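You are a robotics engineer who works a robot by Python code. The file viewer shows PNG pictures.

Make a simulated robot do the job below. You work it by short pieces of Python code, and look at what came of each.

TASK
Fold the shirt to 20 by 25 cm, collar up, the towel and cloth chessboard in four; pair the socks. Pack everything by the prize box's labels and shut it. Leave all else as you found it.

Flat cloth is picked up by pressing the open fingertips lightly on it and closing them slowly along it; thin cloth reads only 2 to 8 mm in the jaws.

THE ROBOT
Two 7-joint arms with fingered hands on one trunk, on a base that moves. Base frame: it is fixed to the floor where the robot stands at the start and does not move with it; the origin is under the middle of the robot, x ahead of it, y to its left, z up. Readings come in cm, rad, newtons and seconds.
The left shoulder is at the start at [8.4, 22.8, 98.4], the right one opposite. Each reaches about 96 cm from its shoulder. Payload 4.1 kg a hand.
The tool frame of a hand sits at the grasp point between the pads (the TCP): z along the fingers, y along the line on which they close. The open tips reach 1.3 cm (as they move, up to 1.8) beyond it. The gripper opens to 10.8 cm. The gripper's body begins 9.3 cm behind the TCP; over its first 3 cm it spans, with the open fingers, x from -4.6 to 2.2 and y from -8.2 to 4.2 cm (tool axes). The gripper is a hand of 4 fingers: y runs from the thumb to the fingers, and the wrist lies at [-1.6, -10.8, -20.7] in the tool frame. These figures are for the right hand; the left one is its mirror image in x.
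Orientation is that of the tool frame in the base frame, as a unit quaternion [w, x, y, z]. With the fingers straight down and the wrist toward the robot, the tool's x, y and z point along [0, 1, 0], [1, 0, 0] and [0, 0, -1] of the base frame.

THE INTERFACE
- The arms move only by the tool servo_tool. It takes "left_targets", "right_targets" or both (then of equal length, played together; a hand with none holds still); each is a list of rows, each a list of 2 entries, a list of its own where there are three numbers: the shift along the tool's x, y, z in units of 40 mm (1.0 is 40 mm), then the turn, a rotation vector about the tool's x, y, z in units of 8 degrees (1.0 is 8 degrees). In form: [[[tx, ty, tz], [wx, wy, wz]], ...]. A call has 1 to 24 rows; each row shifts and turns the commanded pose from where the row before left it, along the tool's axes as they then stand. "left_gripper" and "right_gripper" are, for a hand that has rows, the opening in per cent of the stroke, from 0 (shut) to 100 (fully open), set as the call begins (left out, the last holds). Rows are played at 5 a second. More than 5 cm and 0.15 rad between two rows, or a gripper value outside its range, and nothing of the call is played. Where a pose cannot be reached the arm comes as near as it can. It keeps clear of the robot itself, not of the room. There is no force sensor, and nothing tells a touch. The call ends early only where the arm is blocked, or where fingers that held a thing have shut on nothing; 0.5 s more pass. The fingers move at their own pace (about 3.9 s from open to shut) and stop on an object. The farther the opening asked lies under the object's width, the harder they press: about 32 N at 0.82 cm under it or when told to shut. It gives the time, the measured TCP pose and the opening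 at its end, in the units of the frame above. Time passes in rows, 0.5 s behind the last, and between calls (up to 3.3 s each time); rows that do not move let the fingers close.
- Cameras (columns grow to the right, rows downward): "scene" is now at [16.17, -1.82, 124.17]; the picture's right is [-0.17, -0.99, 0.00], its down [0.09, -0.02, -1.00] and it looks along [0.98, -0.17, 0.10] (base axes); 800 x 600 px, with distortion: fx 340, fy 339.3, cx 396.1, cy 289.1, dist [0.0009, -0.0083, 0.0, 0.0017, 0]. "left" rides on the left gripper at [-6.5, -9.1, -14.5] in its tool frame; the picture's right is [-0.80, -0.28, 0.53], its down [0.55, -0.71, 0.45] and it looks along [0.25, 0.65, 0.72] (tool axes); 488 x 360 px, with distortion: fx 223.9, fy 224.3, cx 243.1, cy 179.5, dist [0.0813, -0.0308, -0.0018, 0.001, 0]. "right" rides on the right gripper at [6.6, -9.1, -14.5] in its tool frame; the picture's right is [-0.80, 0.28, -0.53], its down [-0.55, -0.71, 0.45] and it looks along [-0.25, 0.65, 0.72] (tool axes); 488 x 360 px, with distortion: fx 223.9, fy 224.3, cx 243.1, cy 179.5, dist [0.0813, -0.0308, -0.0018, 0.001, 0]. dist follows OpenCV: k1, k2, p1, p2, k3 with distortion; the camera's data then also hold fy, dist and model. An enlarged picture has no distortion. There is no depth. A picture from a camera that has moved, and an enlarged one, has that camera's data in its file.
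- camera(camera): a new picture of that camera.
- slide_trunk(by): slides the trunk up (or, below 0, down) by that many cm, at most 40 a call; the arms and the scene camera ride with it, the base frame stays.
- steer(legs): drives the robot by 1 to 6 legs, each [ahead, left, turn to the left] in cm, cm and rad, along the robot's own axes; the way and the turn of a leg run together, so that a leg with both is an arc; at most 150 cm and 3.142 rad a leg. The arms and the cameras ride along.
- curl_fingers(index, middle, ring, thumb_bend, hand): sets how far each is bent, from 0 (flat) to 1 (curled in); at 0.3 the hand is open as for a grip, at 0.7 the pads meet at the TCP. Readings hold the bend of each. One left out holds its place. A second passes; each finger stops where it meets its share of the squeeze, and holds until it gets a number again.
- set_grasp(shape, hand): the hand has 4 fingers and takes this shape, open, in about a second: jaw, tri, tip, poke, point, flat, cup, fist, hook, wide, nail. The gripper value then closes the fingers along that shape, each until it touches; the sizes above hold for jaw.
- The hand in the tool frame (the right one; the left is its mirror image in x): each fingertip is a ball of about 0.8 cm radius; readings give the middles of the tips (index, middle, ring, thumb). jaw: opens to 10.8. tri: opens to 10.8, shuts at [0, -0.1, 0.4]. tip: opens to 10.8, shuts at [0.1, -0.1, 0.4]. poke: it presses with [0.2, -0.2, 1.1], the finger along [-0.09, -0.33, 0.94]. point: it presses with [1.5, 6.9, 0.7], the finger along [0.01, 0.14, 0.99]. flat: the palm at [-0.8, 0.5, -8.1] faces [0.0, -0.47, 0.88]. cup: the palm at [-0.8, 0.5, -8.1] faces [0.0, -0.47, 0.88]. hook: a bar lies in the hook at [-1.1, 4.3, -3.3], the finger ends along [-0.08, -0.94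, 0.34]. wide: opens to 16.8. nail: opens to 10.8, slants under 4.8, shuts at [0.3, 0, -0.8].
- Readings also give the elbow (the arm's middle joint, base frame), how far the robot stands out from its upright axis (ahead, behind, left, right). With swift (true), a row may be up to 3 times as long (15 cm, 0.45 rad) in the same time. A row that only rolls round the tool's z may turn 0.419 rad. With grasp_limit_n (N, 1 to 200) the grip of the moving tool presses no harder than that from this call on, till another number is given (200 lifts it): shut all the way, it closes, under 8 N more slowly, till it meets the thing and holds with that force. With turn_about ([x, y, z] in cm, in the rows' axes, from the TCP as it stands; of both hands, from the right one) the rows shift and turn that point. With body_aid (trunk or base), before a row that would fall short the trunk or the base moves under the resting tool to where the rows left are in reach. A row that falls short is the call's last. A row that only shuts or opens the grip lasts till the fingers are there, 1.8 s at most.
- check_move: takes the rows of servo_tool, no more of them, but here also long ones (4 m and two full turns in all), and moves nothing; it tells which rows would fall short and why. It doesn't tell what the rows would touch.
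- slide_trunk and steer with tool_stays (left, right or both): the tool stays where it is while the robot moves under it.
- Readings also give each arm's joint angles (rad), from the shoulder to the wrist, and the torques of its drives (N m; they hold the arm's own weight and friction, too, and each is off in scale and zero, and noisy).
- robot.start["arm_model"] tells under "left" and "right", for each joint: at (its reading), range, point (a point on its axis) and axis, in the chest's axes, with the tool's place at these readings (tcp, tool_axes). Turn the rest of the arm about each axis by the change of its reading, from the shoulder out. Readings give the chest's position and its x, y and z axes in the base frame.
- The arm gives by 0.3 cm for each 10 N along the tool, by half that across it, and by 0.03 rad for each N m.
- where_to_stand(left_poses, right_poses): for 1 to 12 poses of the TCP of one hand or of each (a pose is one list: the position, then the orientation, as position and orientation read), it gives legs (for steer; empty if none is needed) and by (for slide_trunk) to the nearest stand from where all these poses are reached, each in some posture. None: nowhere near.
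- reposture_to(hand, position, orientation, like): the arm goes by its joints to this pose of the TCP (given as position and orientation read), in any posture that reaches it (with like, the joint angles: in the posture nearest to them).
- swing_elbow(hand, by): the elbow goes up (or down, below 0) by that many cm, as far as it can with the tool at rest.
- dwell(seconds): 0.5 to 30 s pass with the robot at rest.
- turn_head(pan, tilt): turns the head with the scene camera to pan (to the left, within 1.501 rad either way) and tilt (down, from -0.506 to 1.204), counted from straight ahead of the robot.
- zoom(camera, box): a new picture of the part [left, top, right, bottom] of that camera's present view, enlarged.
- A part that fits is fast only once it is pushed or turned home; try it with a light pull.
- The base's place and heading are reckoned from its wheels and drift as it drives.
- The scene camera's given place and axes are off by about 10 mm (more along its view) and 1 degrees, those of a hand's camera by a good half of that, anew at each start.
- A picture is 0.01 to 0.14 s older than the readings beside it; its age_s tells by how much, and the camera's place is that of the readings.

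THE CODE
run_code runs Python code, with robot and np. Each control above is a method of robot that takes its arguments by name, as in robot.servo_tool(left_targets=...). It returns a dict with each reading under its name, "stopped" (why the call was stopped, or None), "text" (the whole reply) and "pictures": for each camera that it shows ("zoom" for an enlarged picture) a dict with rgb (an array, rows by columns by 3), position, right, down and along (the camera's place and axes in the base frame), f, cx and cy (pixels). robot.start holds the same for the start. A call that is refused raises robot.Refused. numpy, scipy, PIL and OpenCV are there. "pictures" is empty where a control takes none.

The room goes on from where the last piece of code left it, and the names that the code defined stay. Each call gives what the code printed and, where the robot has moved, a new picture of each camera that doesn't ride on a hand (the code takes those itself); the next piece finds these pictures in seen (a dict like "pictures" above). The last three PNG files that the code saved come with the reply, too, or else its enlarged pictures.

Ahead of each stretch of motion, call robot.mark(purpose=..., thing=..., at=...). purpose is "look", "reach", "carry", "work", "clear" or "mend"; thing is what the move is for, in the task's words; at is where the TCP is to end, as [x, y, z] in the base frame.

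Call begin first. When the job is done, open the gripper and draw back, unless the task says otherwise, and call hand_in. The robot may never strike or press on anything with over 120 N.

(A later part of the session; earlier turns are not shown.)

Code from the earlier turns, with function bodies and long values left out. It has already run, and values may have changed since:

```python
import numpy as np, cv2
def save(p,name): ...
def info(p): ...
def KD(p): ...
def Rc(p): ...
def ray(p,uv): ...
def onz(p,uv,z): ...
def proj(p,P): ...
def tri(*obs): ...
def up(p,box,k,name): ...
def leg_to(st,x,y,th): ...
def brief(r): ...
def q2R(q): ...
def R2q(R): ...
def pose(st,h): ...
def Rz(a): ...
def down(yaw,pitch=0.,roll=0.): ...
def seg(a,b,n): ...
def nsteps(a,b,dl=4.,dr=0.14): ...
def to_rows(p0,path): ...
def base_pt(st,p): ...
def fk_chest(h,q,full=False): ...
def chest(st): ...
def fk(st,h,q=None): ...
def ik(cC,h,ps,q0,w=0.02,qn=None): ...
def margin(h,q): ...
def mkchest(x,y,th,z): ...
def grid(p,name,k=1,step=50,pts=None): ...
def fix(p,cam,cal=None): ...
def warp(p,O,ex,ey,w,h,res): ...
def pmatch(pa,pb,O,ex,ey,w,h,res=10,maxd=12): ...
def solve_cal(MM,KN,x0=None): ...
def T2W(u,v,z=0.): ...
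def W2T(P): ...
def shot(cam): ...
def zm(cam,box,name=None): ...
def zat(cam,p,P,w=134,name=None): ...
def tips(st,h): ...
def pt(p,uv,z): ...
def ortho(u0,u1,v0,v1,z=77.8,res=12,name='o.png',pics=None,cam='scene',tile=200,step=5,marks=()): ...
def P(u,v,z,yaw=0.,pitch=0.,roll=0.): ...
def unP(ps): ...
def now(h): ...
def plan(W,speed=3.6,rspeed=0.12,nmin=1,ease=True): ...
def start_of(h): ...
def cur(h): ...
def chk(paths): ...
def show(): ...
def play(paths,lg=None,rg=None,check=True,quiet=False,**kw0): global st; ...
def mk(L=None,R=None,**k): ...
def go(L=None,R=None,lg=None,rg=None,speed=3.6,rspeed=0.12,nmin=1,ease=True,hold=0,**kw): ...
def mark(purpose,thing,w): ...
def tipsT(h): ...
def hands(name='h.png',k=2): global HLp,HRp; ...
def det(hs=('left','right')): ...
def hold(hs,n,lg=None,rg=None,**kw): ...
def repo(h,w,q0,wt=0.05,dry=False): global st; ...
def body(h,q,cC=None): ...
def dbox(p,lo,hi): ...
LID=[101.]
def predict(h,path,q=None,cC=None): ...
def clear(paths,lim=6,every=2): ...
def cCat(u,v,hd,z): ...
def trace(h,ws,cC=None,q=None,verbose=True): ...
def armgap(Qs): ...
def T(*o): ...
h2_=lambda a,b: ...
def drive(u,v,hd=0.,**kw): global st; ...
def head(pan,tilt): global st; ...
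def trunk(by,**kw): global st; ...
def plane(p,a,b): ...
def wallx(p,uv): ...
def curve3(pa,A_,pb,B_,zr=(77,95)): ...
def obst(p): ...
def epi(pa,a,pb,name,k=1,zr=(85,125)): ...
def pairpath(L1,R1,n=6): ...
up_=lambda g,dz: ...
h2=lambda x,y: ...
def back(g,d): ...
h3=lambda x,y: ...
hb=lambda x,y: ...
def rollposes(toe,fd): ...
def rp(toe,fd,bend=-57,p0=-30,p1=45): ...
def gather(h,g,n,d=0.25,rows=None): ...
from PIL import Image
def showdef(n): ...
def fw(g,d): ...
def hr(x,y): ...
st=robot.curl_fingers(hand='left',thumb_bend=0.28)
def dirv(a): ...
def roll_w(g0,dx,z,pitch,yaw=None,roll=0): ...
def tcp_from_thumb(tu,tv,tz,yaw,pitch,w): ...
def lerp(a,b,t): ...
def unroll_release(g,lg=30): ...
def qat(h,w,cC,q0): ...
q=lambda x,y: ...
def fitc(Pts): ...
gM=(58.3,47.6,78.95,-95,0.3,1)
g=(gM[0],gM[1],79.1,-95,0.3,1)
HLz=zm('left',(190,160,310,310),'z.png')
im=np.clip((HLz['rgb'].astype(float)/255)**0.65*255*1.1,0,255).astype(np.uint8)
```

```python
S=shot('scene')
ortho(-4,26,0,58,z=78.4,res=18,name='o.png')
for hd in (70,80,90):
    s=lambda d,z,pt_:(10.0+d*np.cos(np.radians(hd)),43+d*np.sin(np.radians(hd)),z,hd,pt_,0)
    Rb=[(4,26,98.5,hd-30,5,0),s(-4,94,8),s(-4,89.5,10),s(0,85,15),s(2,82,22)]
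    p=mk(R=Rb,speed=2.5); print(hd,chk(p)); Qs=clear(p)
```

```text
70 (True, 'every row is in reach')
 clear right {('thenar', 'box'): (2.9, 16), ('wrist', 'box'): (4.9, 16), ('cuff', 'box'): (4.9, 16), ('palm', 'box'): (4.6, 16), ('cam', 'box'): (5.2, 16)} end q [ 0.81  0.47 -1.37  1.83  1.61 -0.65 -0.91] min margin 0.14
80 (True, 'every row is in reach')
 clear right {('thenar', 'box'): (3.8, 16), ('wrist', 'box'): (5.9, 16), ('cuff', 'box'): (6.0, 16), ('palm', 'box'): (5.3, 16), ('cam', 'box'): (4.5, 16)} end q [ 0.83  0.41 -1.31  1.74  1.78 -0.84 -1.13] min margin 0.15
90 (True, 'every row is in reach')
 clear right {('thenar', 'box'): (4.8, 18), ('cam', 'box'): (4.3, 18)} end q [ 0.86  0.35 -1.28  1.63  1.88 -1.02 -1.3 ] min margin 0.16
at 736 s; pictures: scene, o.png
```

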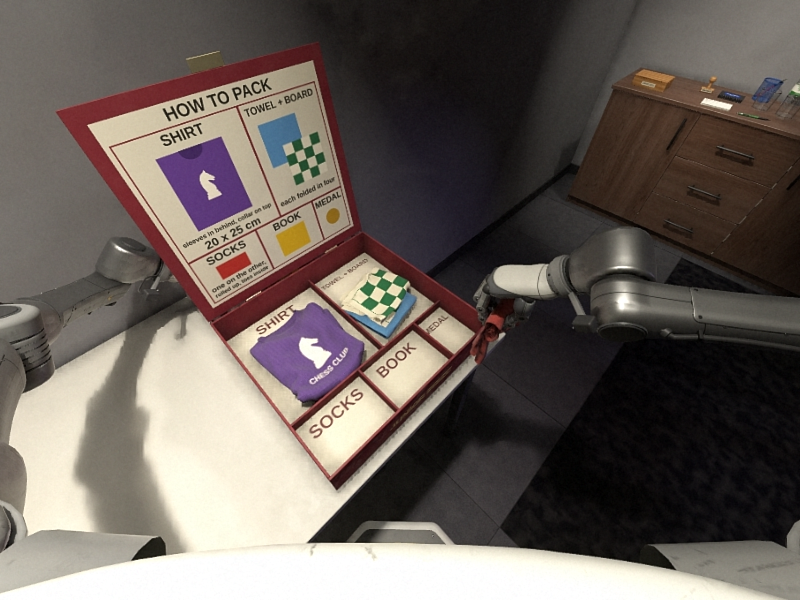

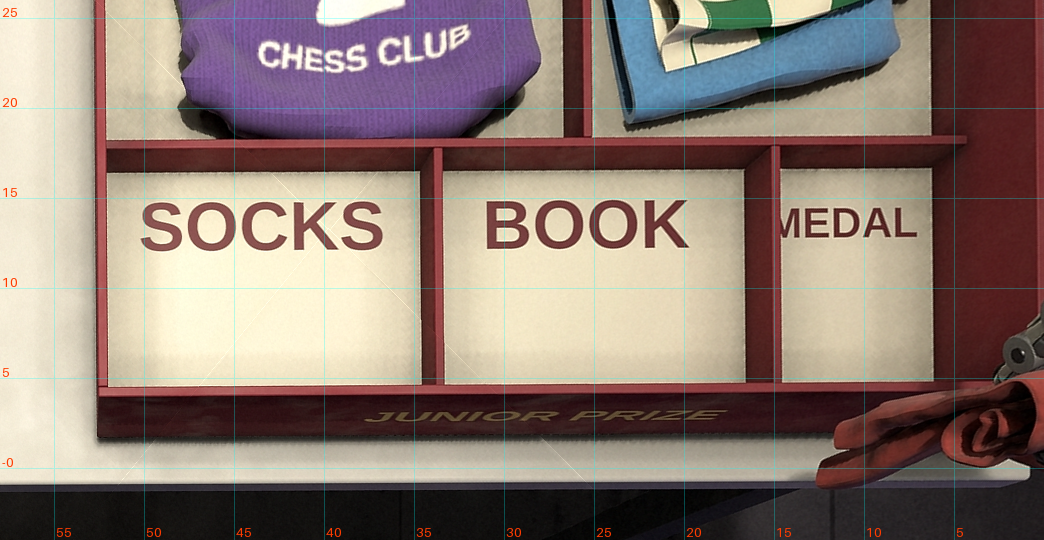

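```python
hd=86
s=lambda d,z,pt_,u0=10.4:(u0+d*np.cos(np.radians(hd)),43+d*np.sin(np.radians(hd)),z,hd,pt_,0)
Rb=[(4,26,99,55,5,0),s(-5,96.5,8),s(-4.5,90.5,10)]
Lb=[(58.0,55,82.3,-95,0.5,1),(54,64,82.5,-88,0.5,1),(46,68,82.5,-75,0.5,1)]
p=mk(L=Lb,R=Rb,speed=2.4,rspeed=0.11); print(chk(p)); Qs=clear(p); armgap(Qs)
mark('carry','socks (the roll, to SOCKS)',s(2,82,22))
play(p)
S=shot('scene'); hands('h.png')
c_=zat('scene',S,T2W(10,41,84),130,'z3.png')
```

```text
(True, 'every row is in reach')
 clear left {('wrist', 'backwall'): (5.4, 0), ('wrist', 'lid'): (3.6, 0), ('cuff', 'lid'): (4.4, 0), ('palm', 'lid'): (4.1, 4), ('thenar', 'lid'): (5.8, 0), ('cam', 'lid'): (4.9, 0)} end q [ 0.11  1.5  -0.98  1.55 -0.4   0.25  1.54] min margin 0.57
 clear right {} end q [ 1.05  0.53 -1.3   1.9   1.77 -0.99 -0.96] min margin 0.15
 arm gap (37.1, 'upper', 'palm', 5)
t 740.9 stopped None base [-24.41  62.12] -0.789 chest 129.66
  left [ 46.04  67.77  82.56 -75.13   0.5    0.66] err [ 0.04 -0.23  0.06] w 3.99 elbow [ 27.  98. 125.] q [ 0.11  1.51 -0.98  1.56 -0.4   0.26  1.55]
  right [ 9.99 38.38 90.48 85.88 10.04  0.05] err [-0.1  -0.13 -0.02] w 0.94 elbow [-19.   7. 116.] q [ 1.08  0.55 -1.33  1.91  1.79 -0.95 -0.97]
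at 741 s; pictures: scene, h.png, z3.png
```

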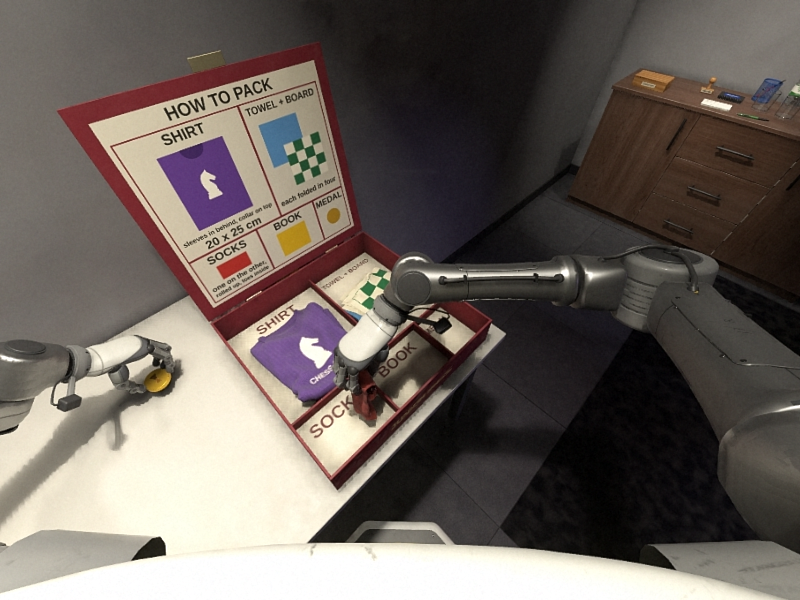

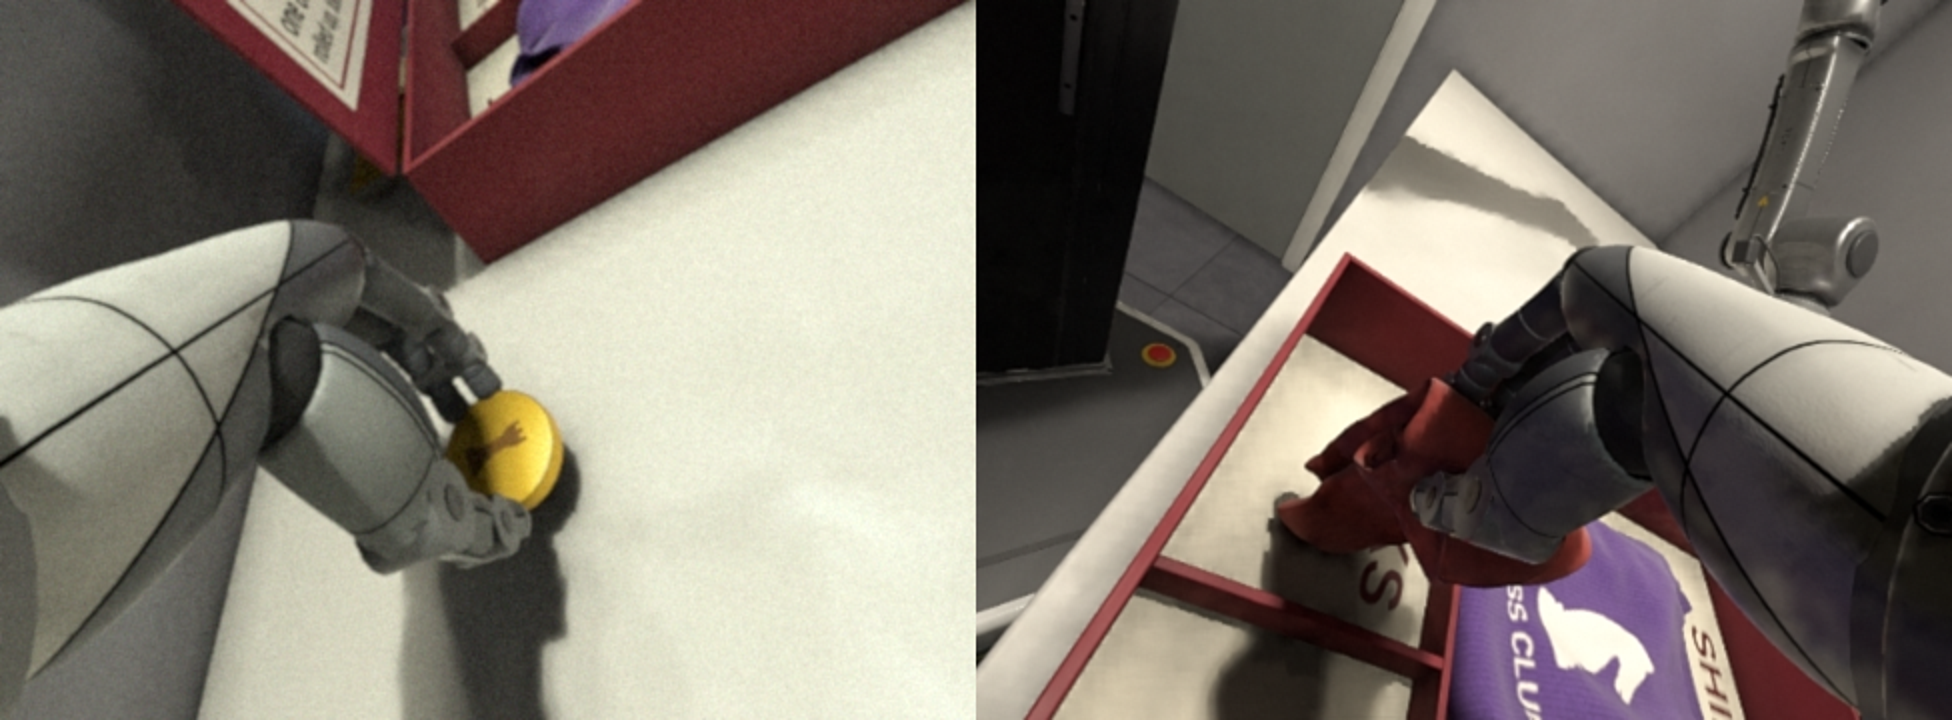

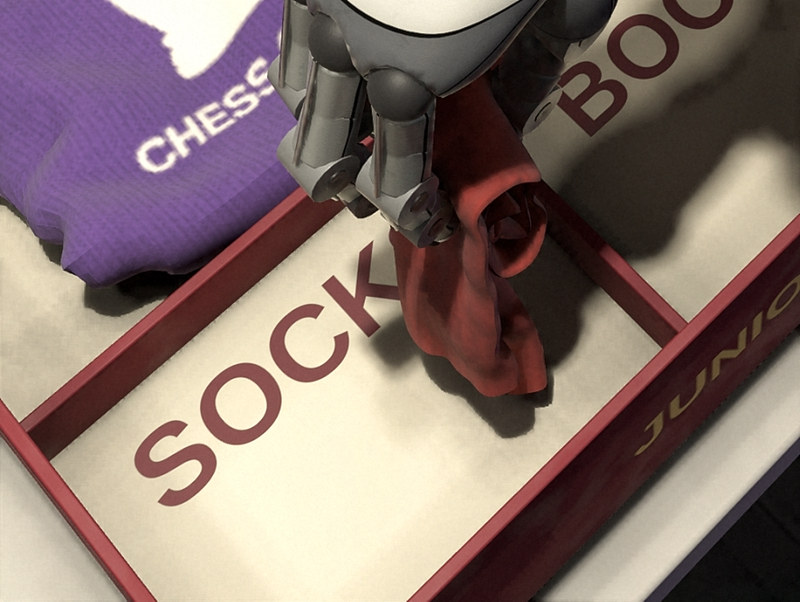

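```python
Rb=[s(-3.6,88.8,11),s(-1.5,86.3,14),s(1.2,83.5,19),s(2.3,81.9,23)]
c=cur('left'); Lb=[tuple(c)]*4
p=mk(L=Lb,R=Rb,speed=1.3,rspeed=0.1); print(chk(p))
play(p,grasp_limit_n=7)
S=shot('scene'); hands('h.png')
c_=zat('scene',S,T2W(10,43,81),110,'z3.png')
```

```text
(True, 'every row is in reach')
t 743.4 stopped None base [-24.41  62.12] -0.789 chest 129.72
  left [ 46.04  67.79  82.57 -75.13   0.28   0.9 ] err [ 0.04 -0.21  0.07] w 4.18 elbow [ 27.  98. 125.] q [ 0.12  1.51 -0.99  1.57 -0.41  0.25  1.55]
  right [10.49 45.18 81.95 86.16 22.85 -0.02] err [-0.07 -0.11  0.05] w 0.94 elbow [-19.  13. 107.] q [ 0.87  0.38 -1.31  1.66  1.89 -0.93 -1.27]
at 744 s; pictures: scene, h.png, z3.png
```

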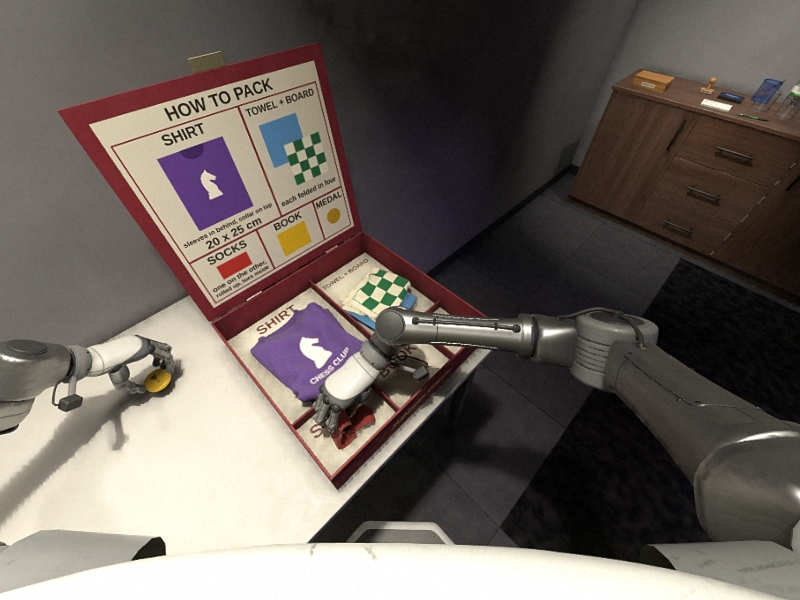

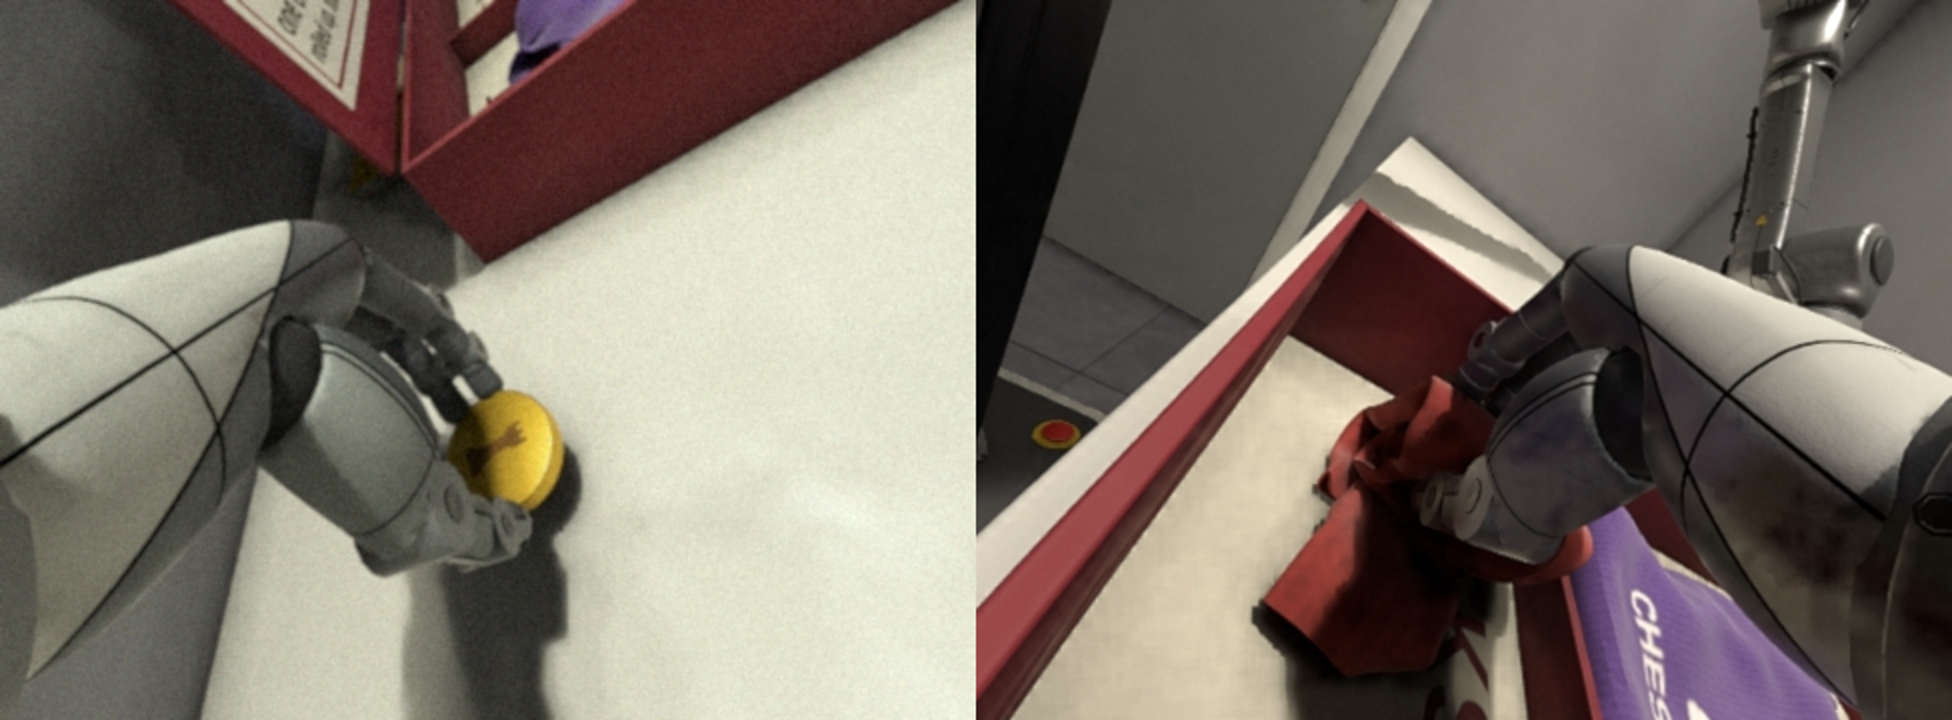

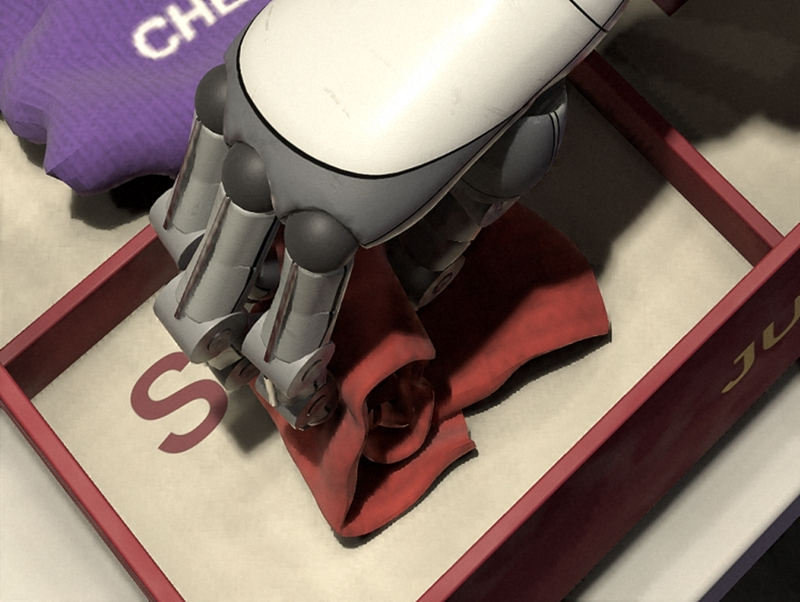

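```python
play({'right':[P(*s(1.9,81.8,28)),P(*s(1.1,81.6,33))]},quiet=True)
ws=[s(d,z,p_) for d,z,p_ in ((1.0,81.7,33),(0.7,81.9,33),(0.2,82.15,33),(-0.4,82.4,33),(-1.0,82.6,33),(-1.6,82.9,33),(-2.2,83.4,32),(-2.6,84.6,29),(-2.8,86.5,24),(-2.9,89,19),(-3,91,15))]
mark('clear','socks',ws[-1])
play({'right':[P(*w) for w in ws]},rg=42)
S=shot('scene'); hands('h.png')
c_=zat('scene',S,T2W(10,43,81),110,'z3.png')
```

```text
t 747.2 stopped None base [-24.41  62.12] -0.789 chest 129.72
  left [ 46.04  67.78  82.55 -75.13   0.28   0.9 ] err [ 0.04 -0.22  0.05] w 4.12 elbow [ 27.  98. 125.] q [ 0.12  1.51 -0.99  1.57 -0.41  0.25  1.55]
  right [10.11 39.91 91.03 85.84 15.15 -0.09] err [-0.08 -0.09  0.03] w 4.62 elbow [-19.   8. 115.] q [ 1.04  0.54 -1.3   1.89  1.87 -0.94 -1.03]
at 747 s; pictures: scene, h.png, z3.png
```

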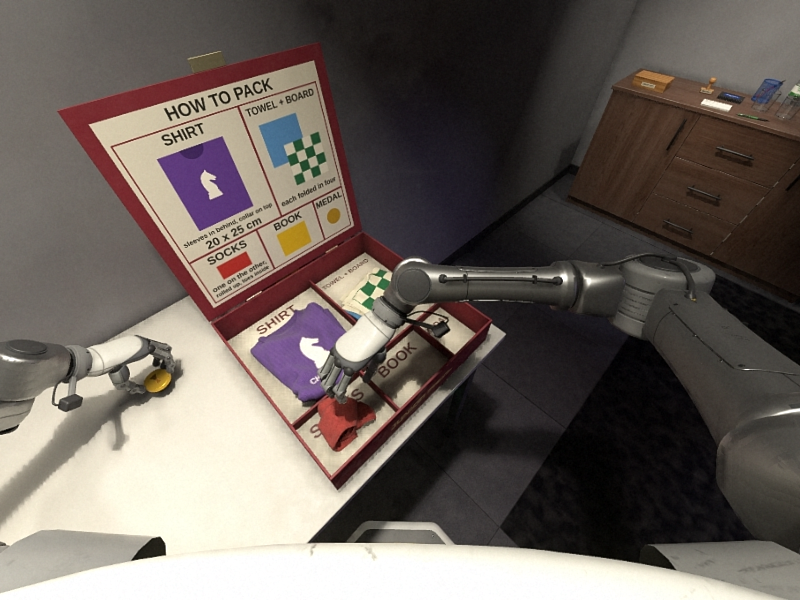

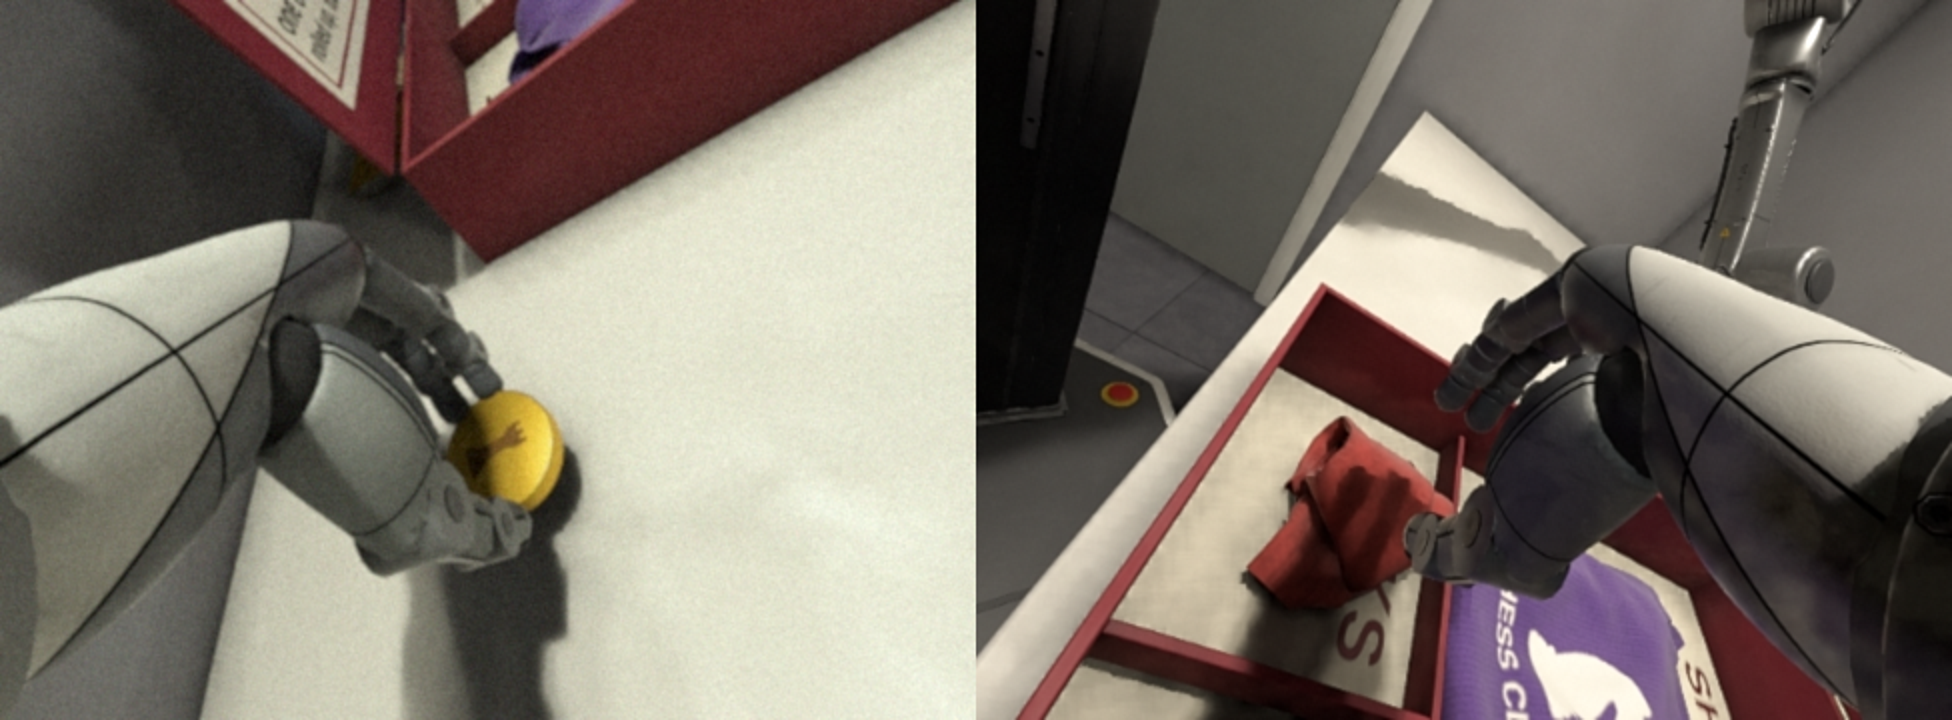

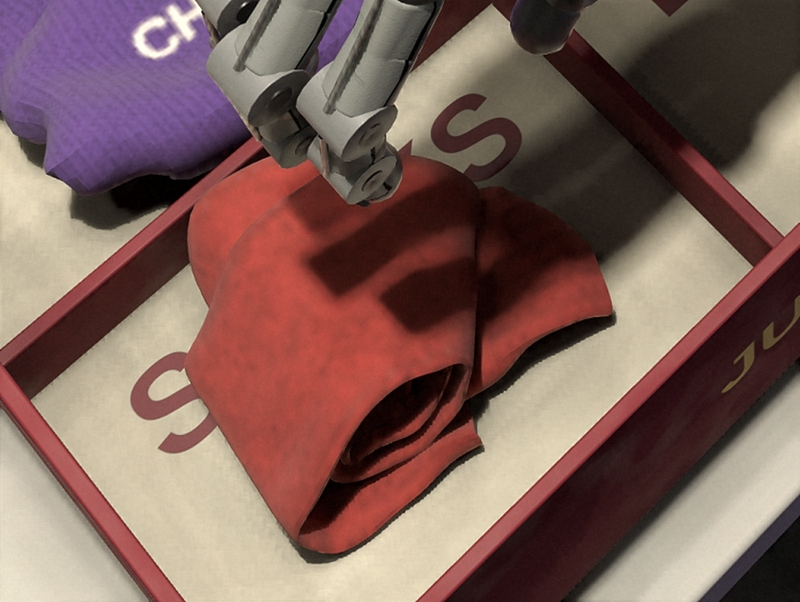

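```python
gP=(10.9,11.7,80.0,-25,0.4,1)
Lb=[(40,64,88.5,-68,0.5,1),(26,42,89.5,-48,0.5,1),(12,14,88.0,-27,0.5,1),up_(gP,3.2)]
Rb=[(4,30,98,65,10,0),(-12,12,100,25,6,0),(-20,2,100,5,5,0),(-22,0,100,0,5,0)]
p=mk(L=Lb,R=Rb,speed=3.0,rspeed=0.12); print(chk(p)); Qs=clear(p); armgap(Qs)
```

```text
(True, 'every row is in reach')
 clear left {('thenar', 'box'): (3.8, 26)} end q [ 1.01  0.09 -1.47  1.36  0.38 -1.59  1.92] min margin 0.19
 clear right {} end q [ 0.71  1.86 -1.22  2.26  1.84 -0.28 -0.45] min margin 0.09
 arm gap (18.5, 'cam', 'palm', 12)
at 747 s; pictures: scene
```

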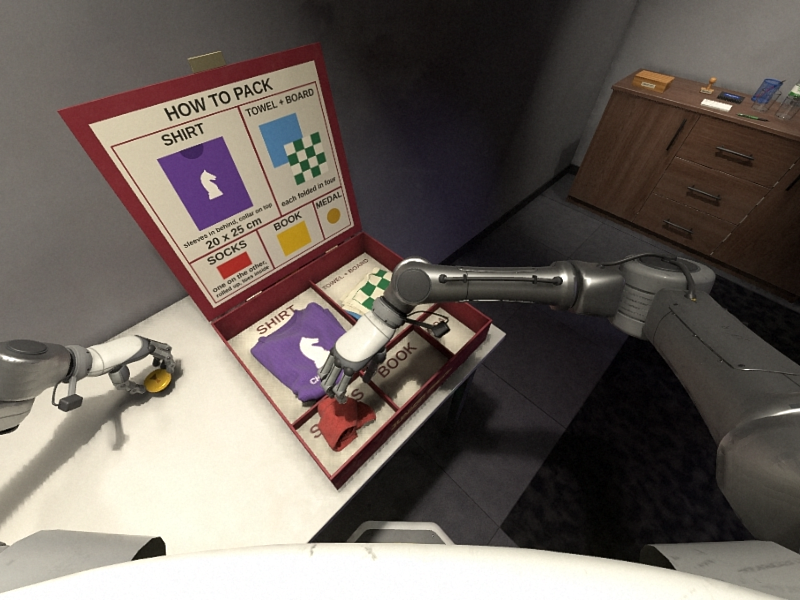

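```python
Rb=[(4,30,98,68,10,0),(-9,14,100,38,6,0),(-16,5,100,24,5,0),(-17,3,100,20,5,0)]
p=mk(L=Lb,R=Rb,speed=3.0,rspeed=0.12); print(chk(p)); Qs=clear(p); armgap(Qs)
mark('carry','medal (to MEDAL)',gP)
play(p)
S=shot('scene'); hands('h.png')
```

```text
(True, 'every row is in reach')
 clear left {('thenar', 'box'): (3.8, 26)} end q [ 1.    0.09 -1.47  1.36  0.38 -1.59  1.92] min margin 0.19
 clear right {} end q [ 0.78  1.71 -1.13  2.18  2.08 -0.54 -0.83] min margin 0.16
 arm gap (13.7, 'cam', 'palm', 12)
t 755.2 stopped None base [-24.41  62.12] -0.789 chest 129.69
  left [ 11.02  11.51  83.29 -24.91   0.49   0.91] err [ 0.12 -0.19  0.09] w 3.8 elbow [ 19.  46. 111.] q [ 1.07  0.12 -1.54  1.4   0.46 -1.57  2.  ]
  right [-17.12   2.95  99.97  20.16   4.89  -0.02] err [-0.12 -0.05 -0.03] w 4.62 elbow [-57.   8. 136.] q [ 0.77  1.72 -1.12  2.21  2.05 -0.54 -0.8 ]
at 755 s; pictures: scene, h.png
```

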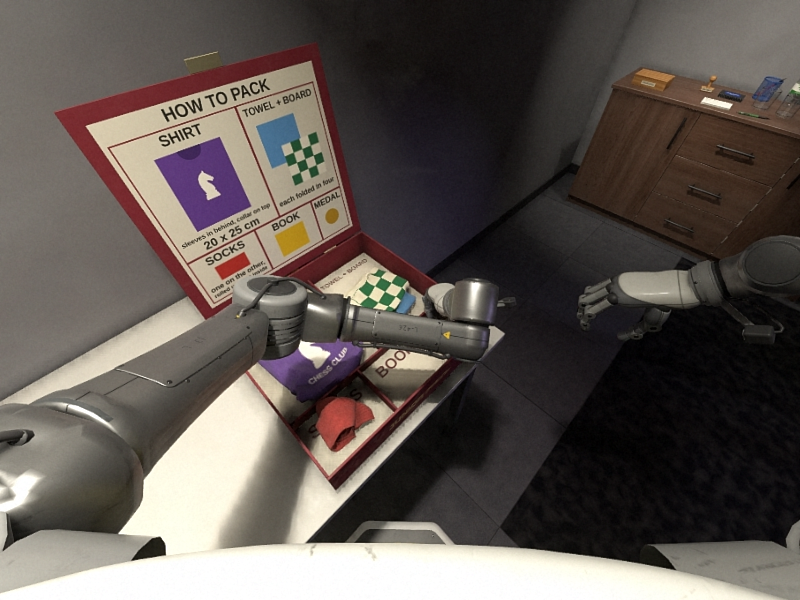

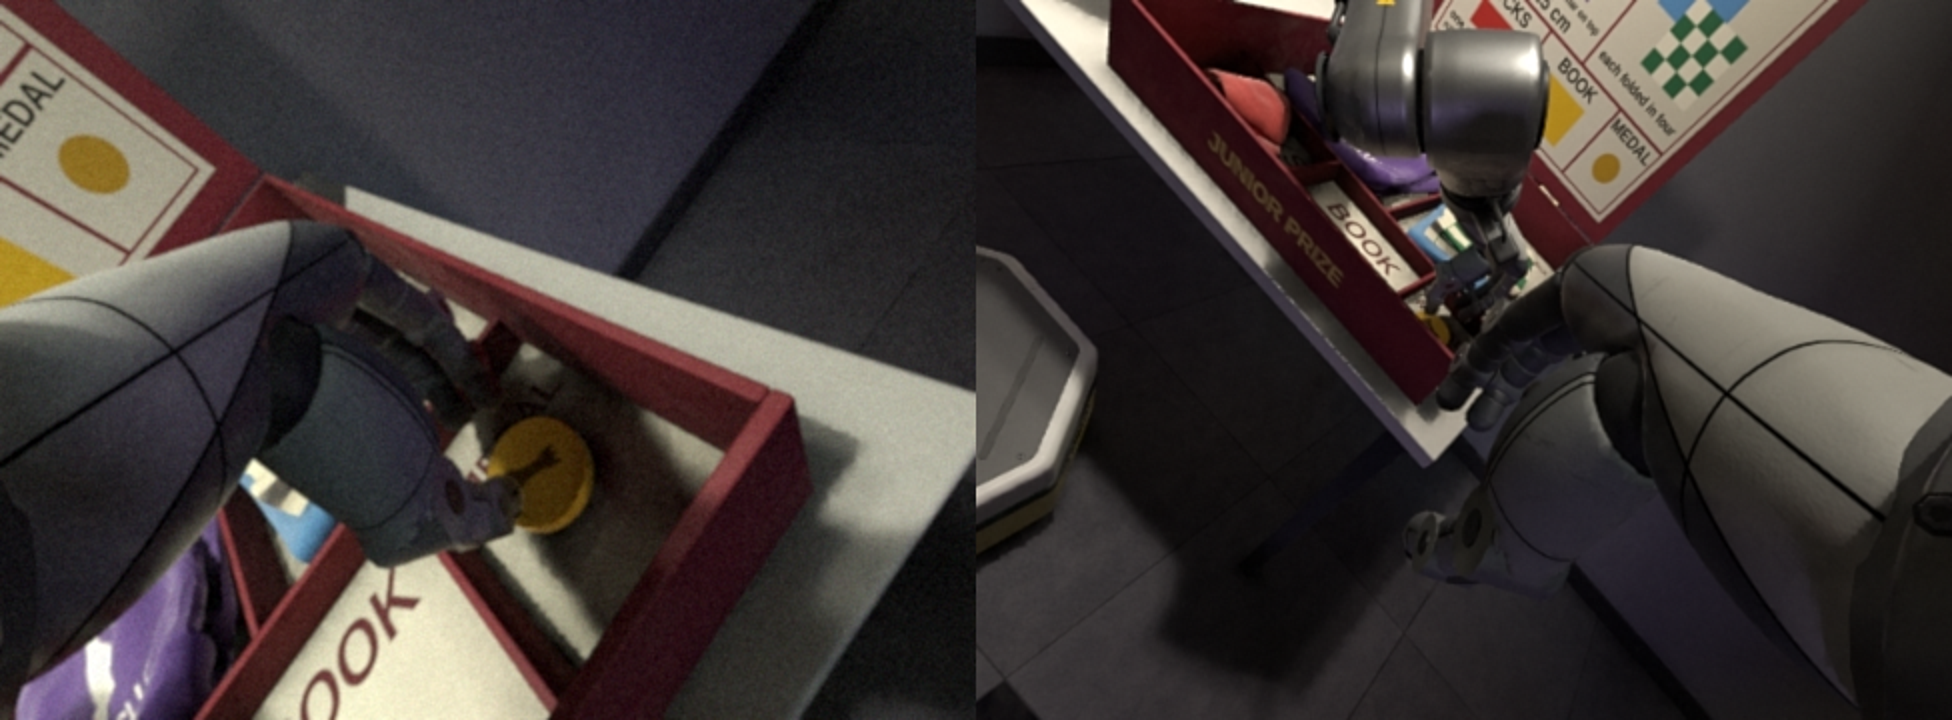

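```python
HLz=zm('left',(200,150,390,340),'z.png')
im=np.clip((HLz['rgb'].astype(float)/255)**0.65*255*1.1,0,255).astype(np.uint8)
Image.fromarray(im).resize((im.shape[1]*2,im.shape[0]*2),Image.LANCZOS).save('z.png')
ortho(0,20,2,22,z=79.3,res=36,name='o.png',pics=[HLz],step=2)
print(st['left_width'],st['left_bend'],tipsT('left'))
```

```text
3.8 [0.59, 0.59, 0.6, 0.54] [[12.73  9.72 82.9 ]
 [13.49 11.34 83.06]
 [14.04 13.14 83.31]
 [ 8.87 12.77 83.12]]
at 755 s; pictures: z.png, o.png
```

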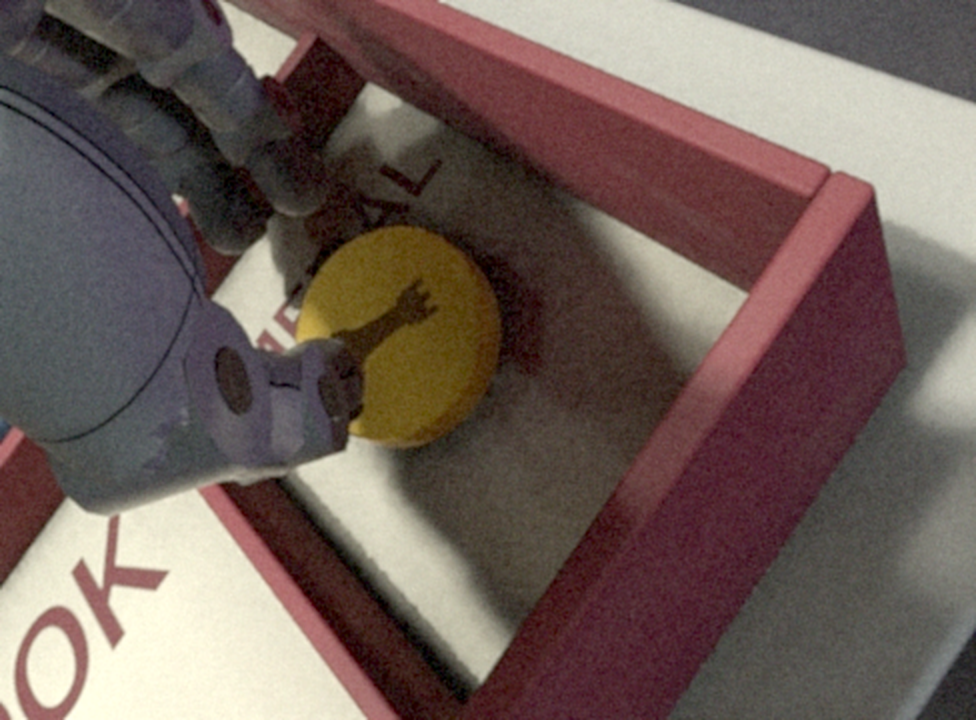

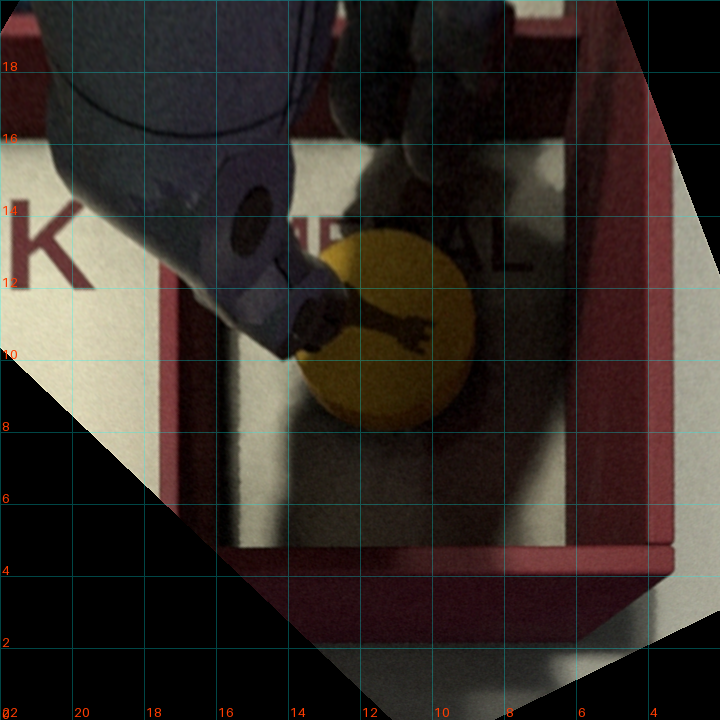

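```python
a=zm('scene',(420,120,760,375),'z.png')
im=np.clip((a['rgb'].astype(float)/255)**0.55*255*1.1,0,255).astype(np.uint8); Image.fromarray(im).save('z.png')
b=zm('scene',(400,330,800,600),'z2.png')
im=np.clip((b['rgb'].astype(float)/255)**0.55*255*1.1,0,255).astype(np.uint8); Image.fromarray(im).save('z2.png')
print(a['rgb'].shape,b['rgb'].shape)
print('leg',pt(HRp,hr(1245,572),0))
```

```text
(602, 800, 3) (602, 800, 3)
leg [2.75 3.46 0.  ]
at 755 s; pictures: z.png, z2.png
```

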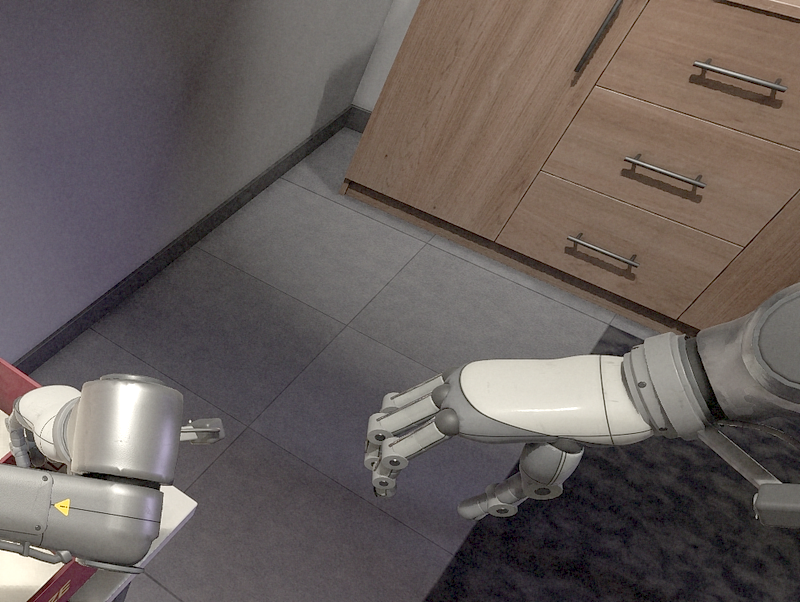

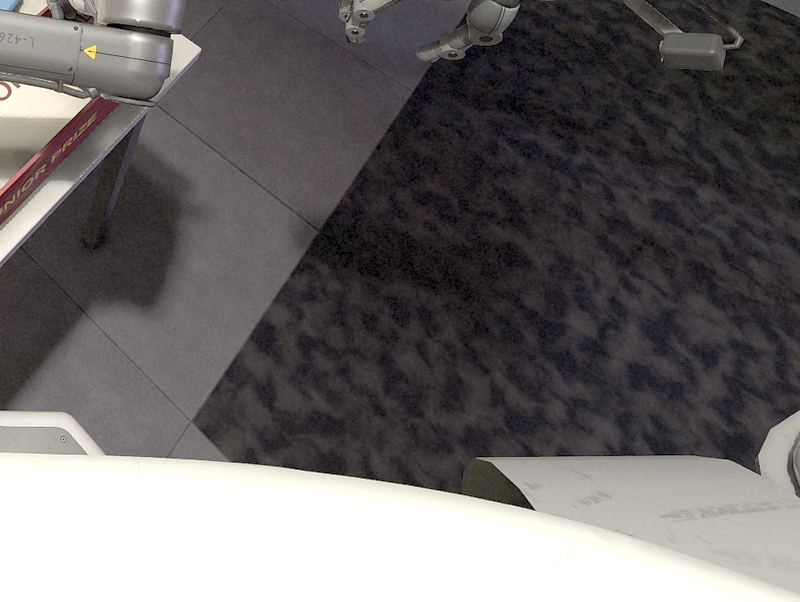

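```python
for n,uv in (('skirting',(30,376)),('skirting',(200,243)),('corner',(346,127)),('sideboard',(343,193)),('sideboard',(680,338)),('rug',(615,317)),('rug',(425,598))): print(n,pt(a,uv,0))
for n,uv in (('rug corner',(192,423)),('leg',(90,245)),('base front',(60,412))): print(n,pt(b,uv,0))
print(st['text'][st['text'].find('stands'):][:60])
```

```text
skirting [ 67.91 -57.25   0.  ]
skirting [  67.83 -133.62    0.  ]
corner [  68.29 -224.18    0.  ]
sideboard [  49.97 -187.09    0.  ]
sideboard [ -44.36 -189.2     0.  ]
rug [ -29.69 -185.87    0.  ]
rug [-30.13 -68.64   0.  ]
rug corner [-30.87  17.13   0.  ]
leg [3.7  6.03 0.  ]
base front [-12.22  33.73   0.  ]
stands out: [67.0, 29.0, 31.0, 69.0]
chest position: [36.57,
at 755 s; pictures: none, as the robot has not moved
```

```python
UH=48.0; WALL=70.0
def obst(p):
    o={'table':dbox(p,(0,0,73),(69.2,150,77.6)),'backwall':WALL-p[0],'leftwall':153-p[1],
       'box':min(dbox(p,(2.0,5.2,77),(2.8,52.6,86)),dbox(p,(UH-1.0,5.2,77),(UH-0.2,52.6,86)),dbox(p,(2.0,5.2,77),(UH-0.2,6.0,86)),dbox(p,(2.0,51.8,77),(UH-0.2,52.6,86)))}
    a=np.radians(LID[0]);e1=np.array([-np.cos(a),0,np.sin(a)]);e2=np.array([np.sin(a),0,np.cos(a)]);r=p-np.array([UH,0,86])
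    o['lid']=dbox(np.array([r@e1,p[1],r@e2]),(0,5.2,0),(46.5,52.6,1))
    return o
HS=[(-1.6,-10.8,-20.7,5.6,'wrist'),(-1.6,-7.5,-16.3,4.6,'cuff'),(-1.3,-3.5,-12,3.9,'palm'),(-2.8,1,-10,2.6,'palm'),(0,1,-10,2.6,'palm'),(0,-5,-8,2.3,'thenar'),(7.2,-9.8,-15.3,2.2,'cam'),(-2.8,3,-4,1.3,'fing'),(1,3,-4,1.3,'fing')]
def handpts(w,h='right'):
    p,Rm=P(*w); M=Rm.as_matrix() if hasattr(Rm,'as_matrix') else Rm; m=1 if h=='right' else -1
    return [(W2T(p+M@np.array([m*x,y,z])),r,n) for x,y,z,r,n in HS]
def handclear(w,h='right'):
    return min((d-r,n,k) for c,r,n in handpts(w,h) for k,d in obst(c).items() if not(n=='fing' and k=='table'))
res=[]
for yaw in range(60,121,5):
    for pit in range(0,46,10):
        for rl in range(-10,56,5):
            c=handclear((55.6,23.5,80.7,yaw,pit,rl)); res.append((round(c[0],1),yaw,pit,rl,c[1],c[2]))
res.sort(reverse=True)
for r in res[:25]: print(r)
```

```text
(np.float64(1.9), 120, 20, -10, 'wrist', 'backwall')
(np.float64(1.8), 60, 30, 50, 'cam', 'lid')
(np.float64(1.7), 105, 40, 0, 'wrist', 'backwall')
(np.float64(1.6), 120, 10, -5, 'cam', 'lid')
(np.float64(1.6), 115, 30, -10, 'cam', 'lid')
(np.float64(1.6), 115, 20, -5, 'cam', 'lid')
(np.float64(1.6), 110, 40, -5, 'wrist', 'backwall')
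(np.float64(1.5), 115, 40, -10, 'wrist', 'backwall')
(np.float64(1.5), 100, 40, 5, 'cam', 'lid')
(np.float64(1.4), 110, 20, 0, 'cam', 'lid')
(np.float64(1.4), 60, 10, 45, 'cam', 'lid')
(np.float64(1.3), 115, 10, 0, 'wrist', 'backwall')
(np.float64(1.3), 95, 40, 10, 'cam', 'lid')
(np.float64(1.3), 65, 30, 45, 'wrist', 'backwall')
(np.float64(1.3), 60, 20, 50, 'wrist', 'backwall')
(np.float64(1.2), 110, 30, -5, 'cam', 'lid')
(np.float64(1.2), 70, 40, 40, 'wrist', 'backwall')
(np.float64(1.2), 65, 10, 40, 'cam', 'lid')
(np.float64(1.1), 115, 0, 5, 'cam', 'lid')
(np.float64(1.1), 105, 20, 5, 'wrist', 'backwall')
(np.float64(1.1), 90, 40, 15, 'cam', 'lid')
(np.float64(1.0), 120, 0, 0, 'cam', 'lid')
(np.float64(1.0), 110, 40, -10, 'cam', 'lid')
(np.float64(1.0), 105, 30, 0, 'cam', 'lid')
(np.float64(1.0), 60, 0, 40, 'cam', 'lid')
at 755 s; pictures: none, as the robot has not moved
```

```python
def flat_tcp(fu,fv,fz,yaw,pit,rl=0,tip=(-1.0,11.4,-2.1)):
    p,Rm=P(0,0,0,yaw,pit,rl); M=Rm.as_matrix() if hasattr(Rm,'as_matrix') else Rm
    d=W2T(p+M@np.array(tip))-W2T(p); return (fu-d[0],fv-d[1],fz-d[2],yaw,pit,rl)
f0=flat_tcp(55.7,25,80,88,8); f1=flat_tcp(57.5,6.7,80,88,8); print(np.round(f0,1),np.round(f1,1),handclear(f0))
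seq=[(45,-15,98,80,5,0),up_(back(f0,10),5),f0,f1,up_(f1,8),(56.7,9.5,84,87,0,0),(56.7,9.5,77,87,0,0),(56.7,8,88,87,0,0),(52,-9,92,88,0,0),(30,-6,94,90,0,0),(9,25.4,92,90,0,0),(9,25.4,78,90,0,0)]
q0=[0.78,1.0,-1.13,2.0,1.2,-0.7,0.0]
for b in [(0,-36,58,129.7),(0,-36,58,120),(5,-37,65,129.7),(5,-37,65,120),(8,-36,75,122),(-4,-36,50,120),(10,-36,60,122)]:
    cC=cCat(*b); q_,e,er=qat('right',seq[0],cC,q0); print(b,end=' '); trace('right',seq,cC,q_)
```

```text
[54.3 14.  76.3 88.   8.   0. ] [56.1 -4.3 76.3 88.   8.   0. ] (np.float64(0.876465261469006), 'cuff', 'lid')
(0, -36, 58, 129.7) right err 0.01 margin 0.00 end q [ 1.4  -0.1  -2.15  1.16  0.59 -0.65  1.86] elbow [ 30.  -4. 119.] {('upper', 'backwall'): (0.5, 3), ('fore', 'backwall'): (0.5, 11), ('palm', 'lid'): (1.5, 5), ('wrist', 'lid'): (1.1, 6), ('cuff', 'lid'): (1.5, 6), ('thenar', 'lid'): (2.8, 6), ('cam', 'lid'): (3.0, 14)}
(0, -36, 58, 120) right err 9.69 margin 0.00 end q [ 0.78 -0.15 -1.07  1.31  0.17 -1.26  0.81] elbow [ 28. -14.  94.] {('palm', 'lid'): (1.5, 5), ('fore', 'lid'): (0.2, 14), ('wrist', 'lid'): (1.5, 6), ('cuff', 'lid'): (1.5, 6), ('thenar', 'lid'): (2.8, 6), ('cam', 'lid'): (3.0, 14)}
(5, -37, 65, 129.7) right err 3.81 margin 0.00 end q [ 1.49 -0.12 -2.28  1.19  0.64 -0.64  2.08] elbow [ 30.  -1. 122.] {('upper', 'backwall'): (-4.7, 11), ('fore', 'backwall'): (-4.6, 11), ('palm', 'lid'): (1.5, 5), ('wrist', 'lid'): (1.3, 6), ('cuff', 'lid'): (1.5, 6), ('thenar', 'lid'): (2.8, 6), ('cam', 'lid'): (3.0, 14)}
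(5, -37, 65, 120) right err 48.87 margin 0.00 end q [-1.15  2.57  0.86  2.39  0.27 -0.43  2.03] elbow [ 61. -30. 138.] {('upper', 'backwall'): (1.0, 19), ('fore', 'backwall'): (0.9, 10), ('palm', 'lid'): (1.9, 17)}
(8, -36, 75, 122) right err 44.97 margin 0.00 end q [-1.15  2.57  0.78  2.36  0.26 -0.47  2.14] elbow [ 62. -19. 140.] {('upper', 'backwall'): (0.2, 10), ('fore', 'backwall'): (-0.3, 10), ('palm', 'lid'): (1.7, 6)}
(-4, -36, 50, 120) right err 2.73 margin 0.00 end q [ 0.77 -0.28 -0.98  1.18  0.15 -1.19  0.61] elbow [ 22. -17.  94.] {('palm', 'lid'): (1.5, 5), ('fore', 'lid'): (0.4, 14), ('wrist', 'lid'): (1.5, 6), ('cuff', 'lid'): (1.5, 6), ('thenar', 'lid'): (2.8, 6), ('cam', 'lid'): (3.0, 14)}
(10, -36, 60, 122) right err 13.52 margin 0.00 end q [ 0.7  -0.38 -1.02  1.08 -0.03 -1.21  0.82] elbow [ 28. -14.  95.] {('palm', 'lid'): (1.5, 5), ('fore', 'lid'): (-1.0, 14), ('wrist', 'lid'): (1.2, 6), ('cuff', 'lid'): (1.5, 6), ('thenar', 'lid'): (2.8, 6), ('cam', 'lid'): (3.0, 14)}
at 755 s; pictures: none, as the robot has not moved
```

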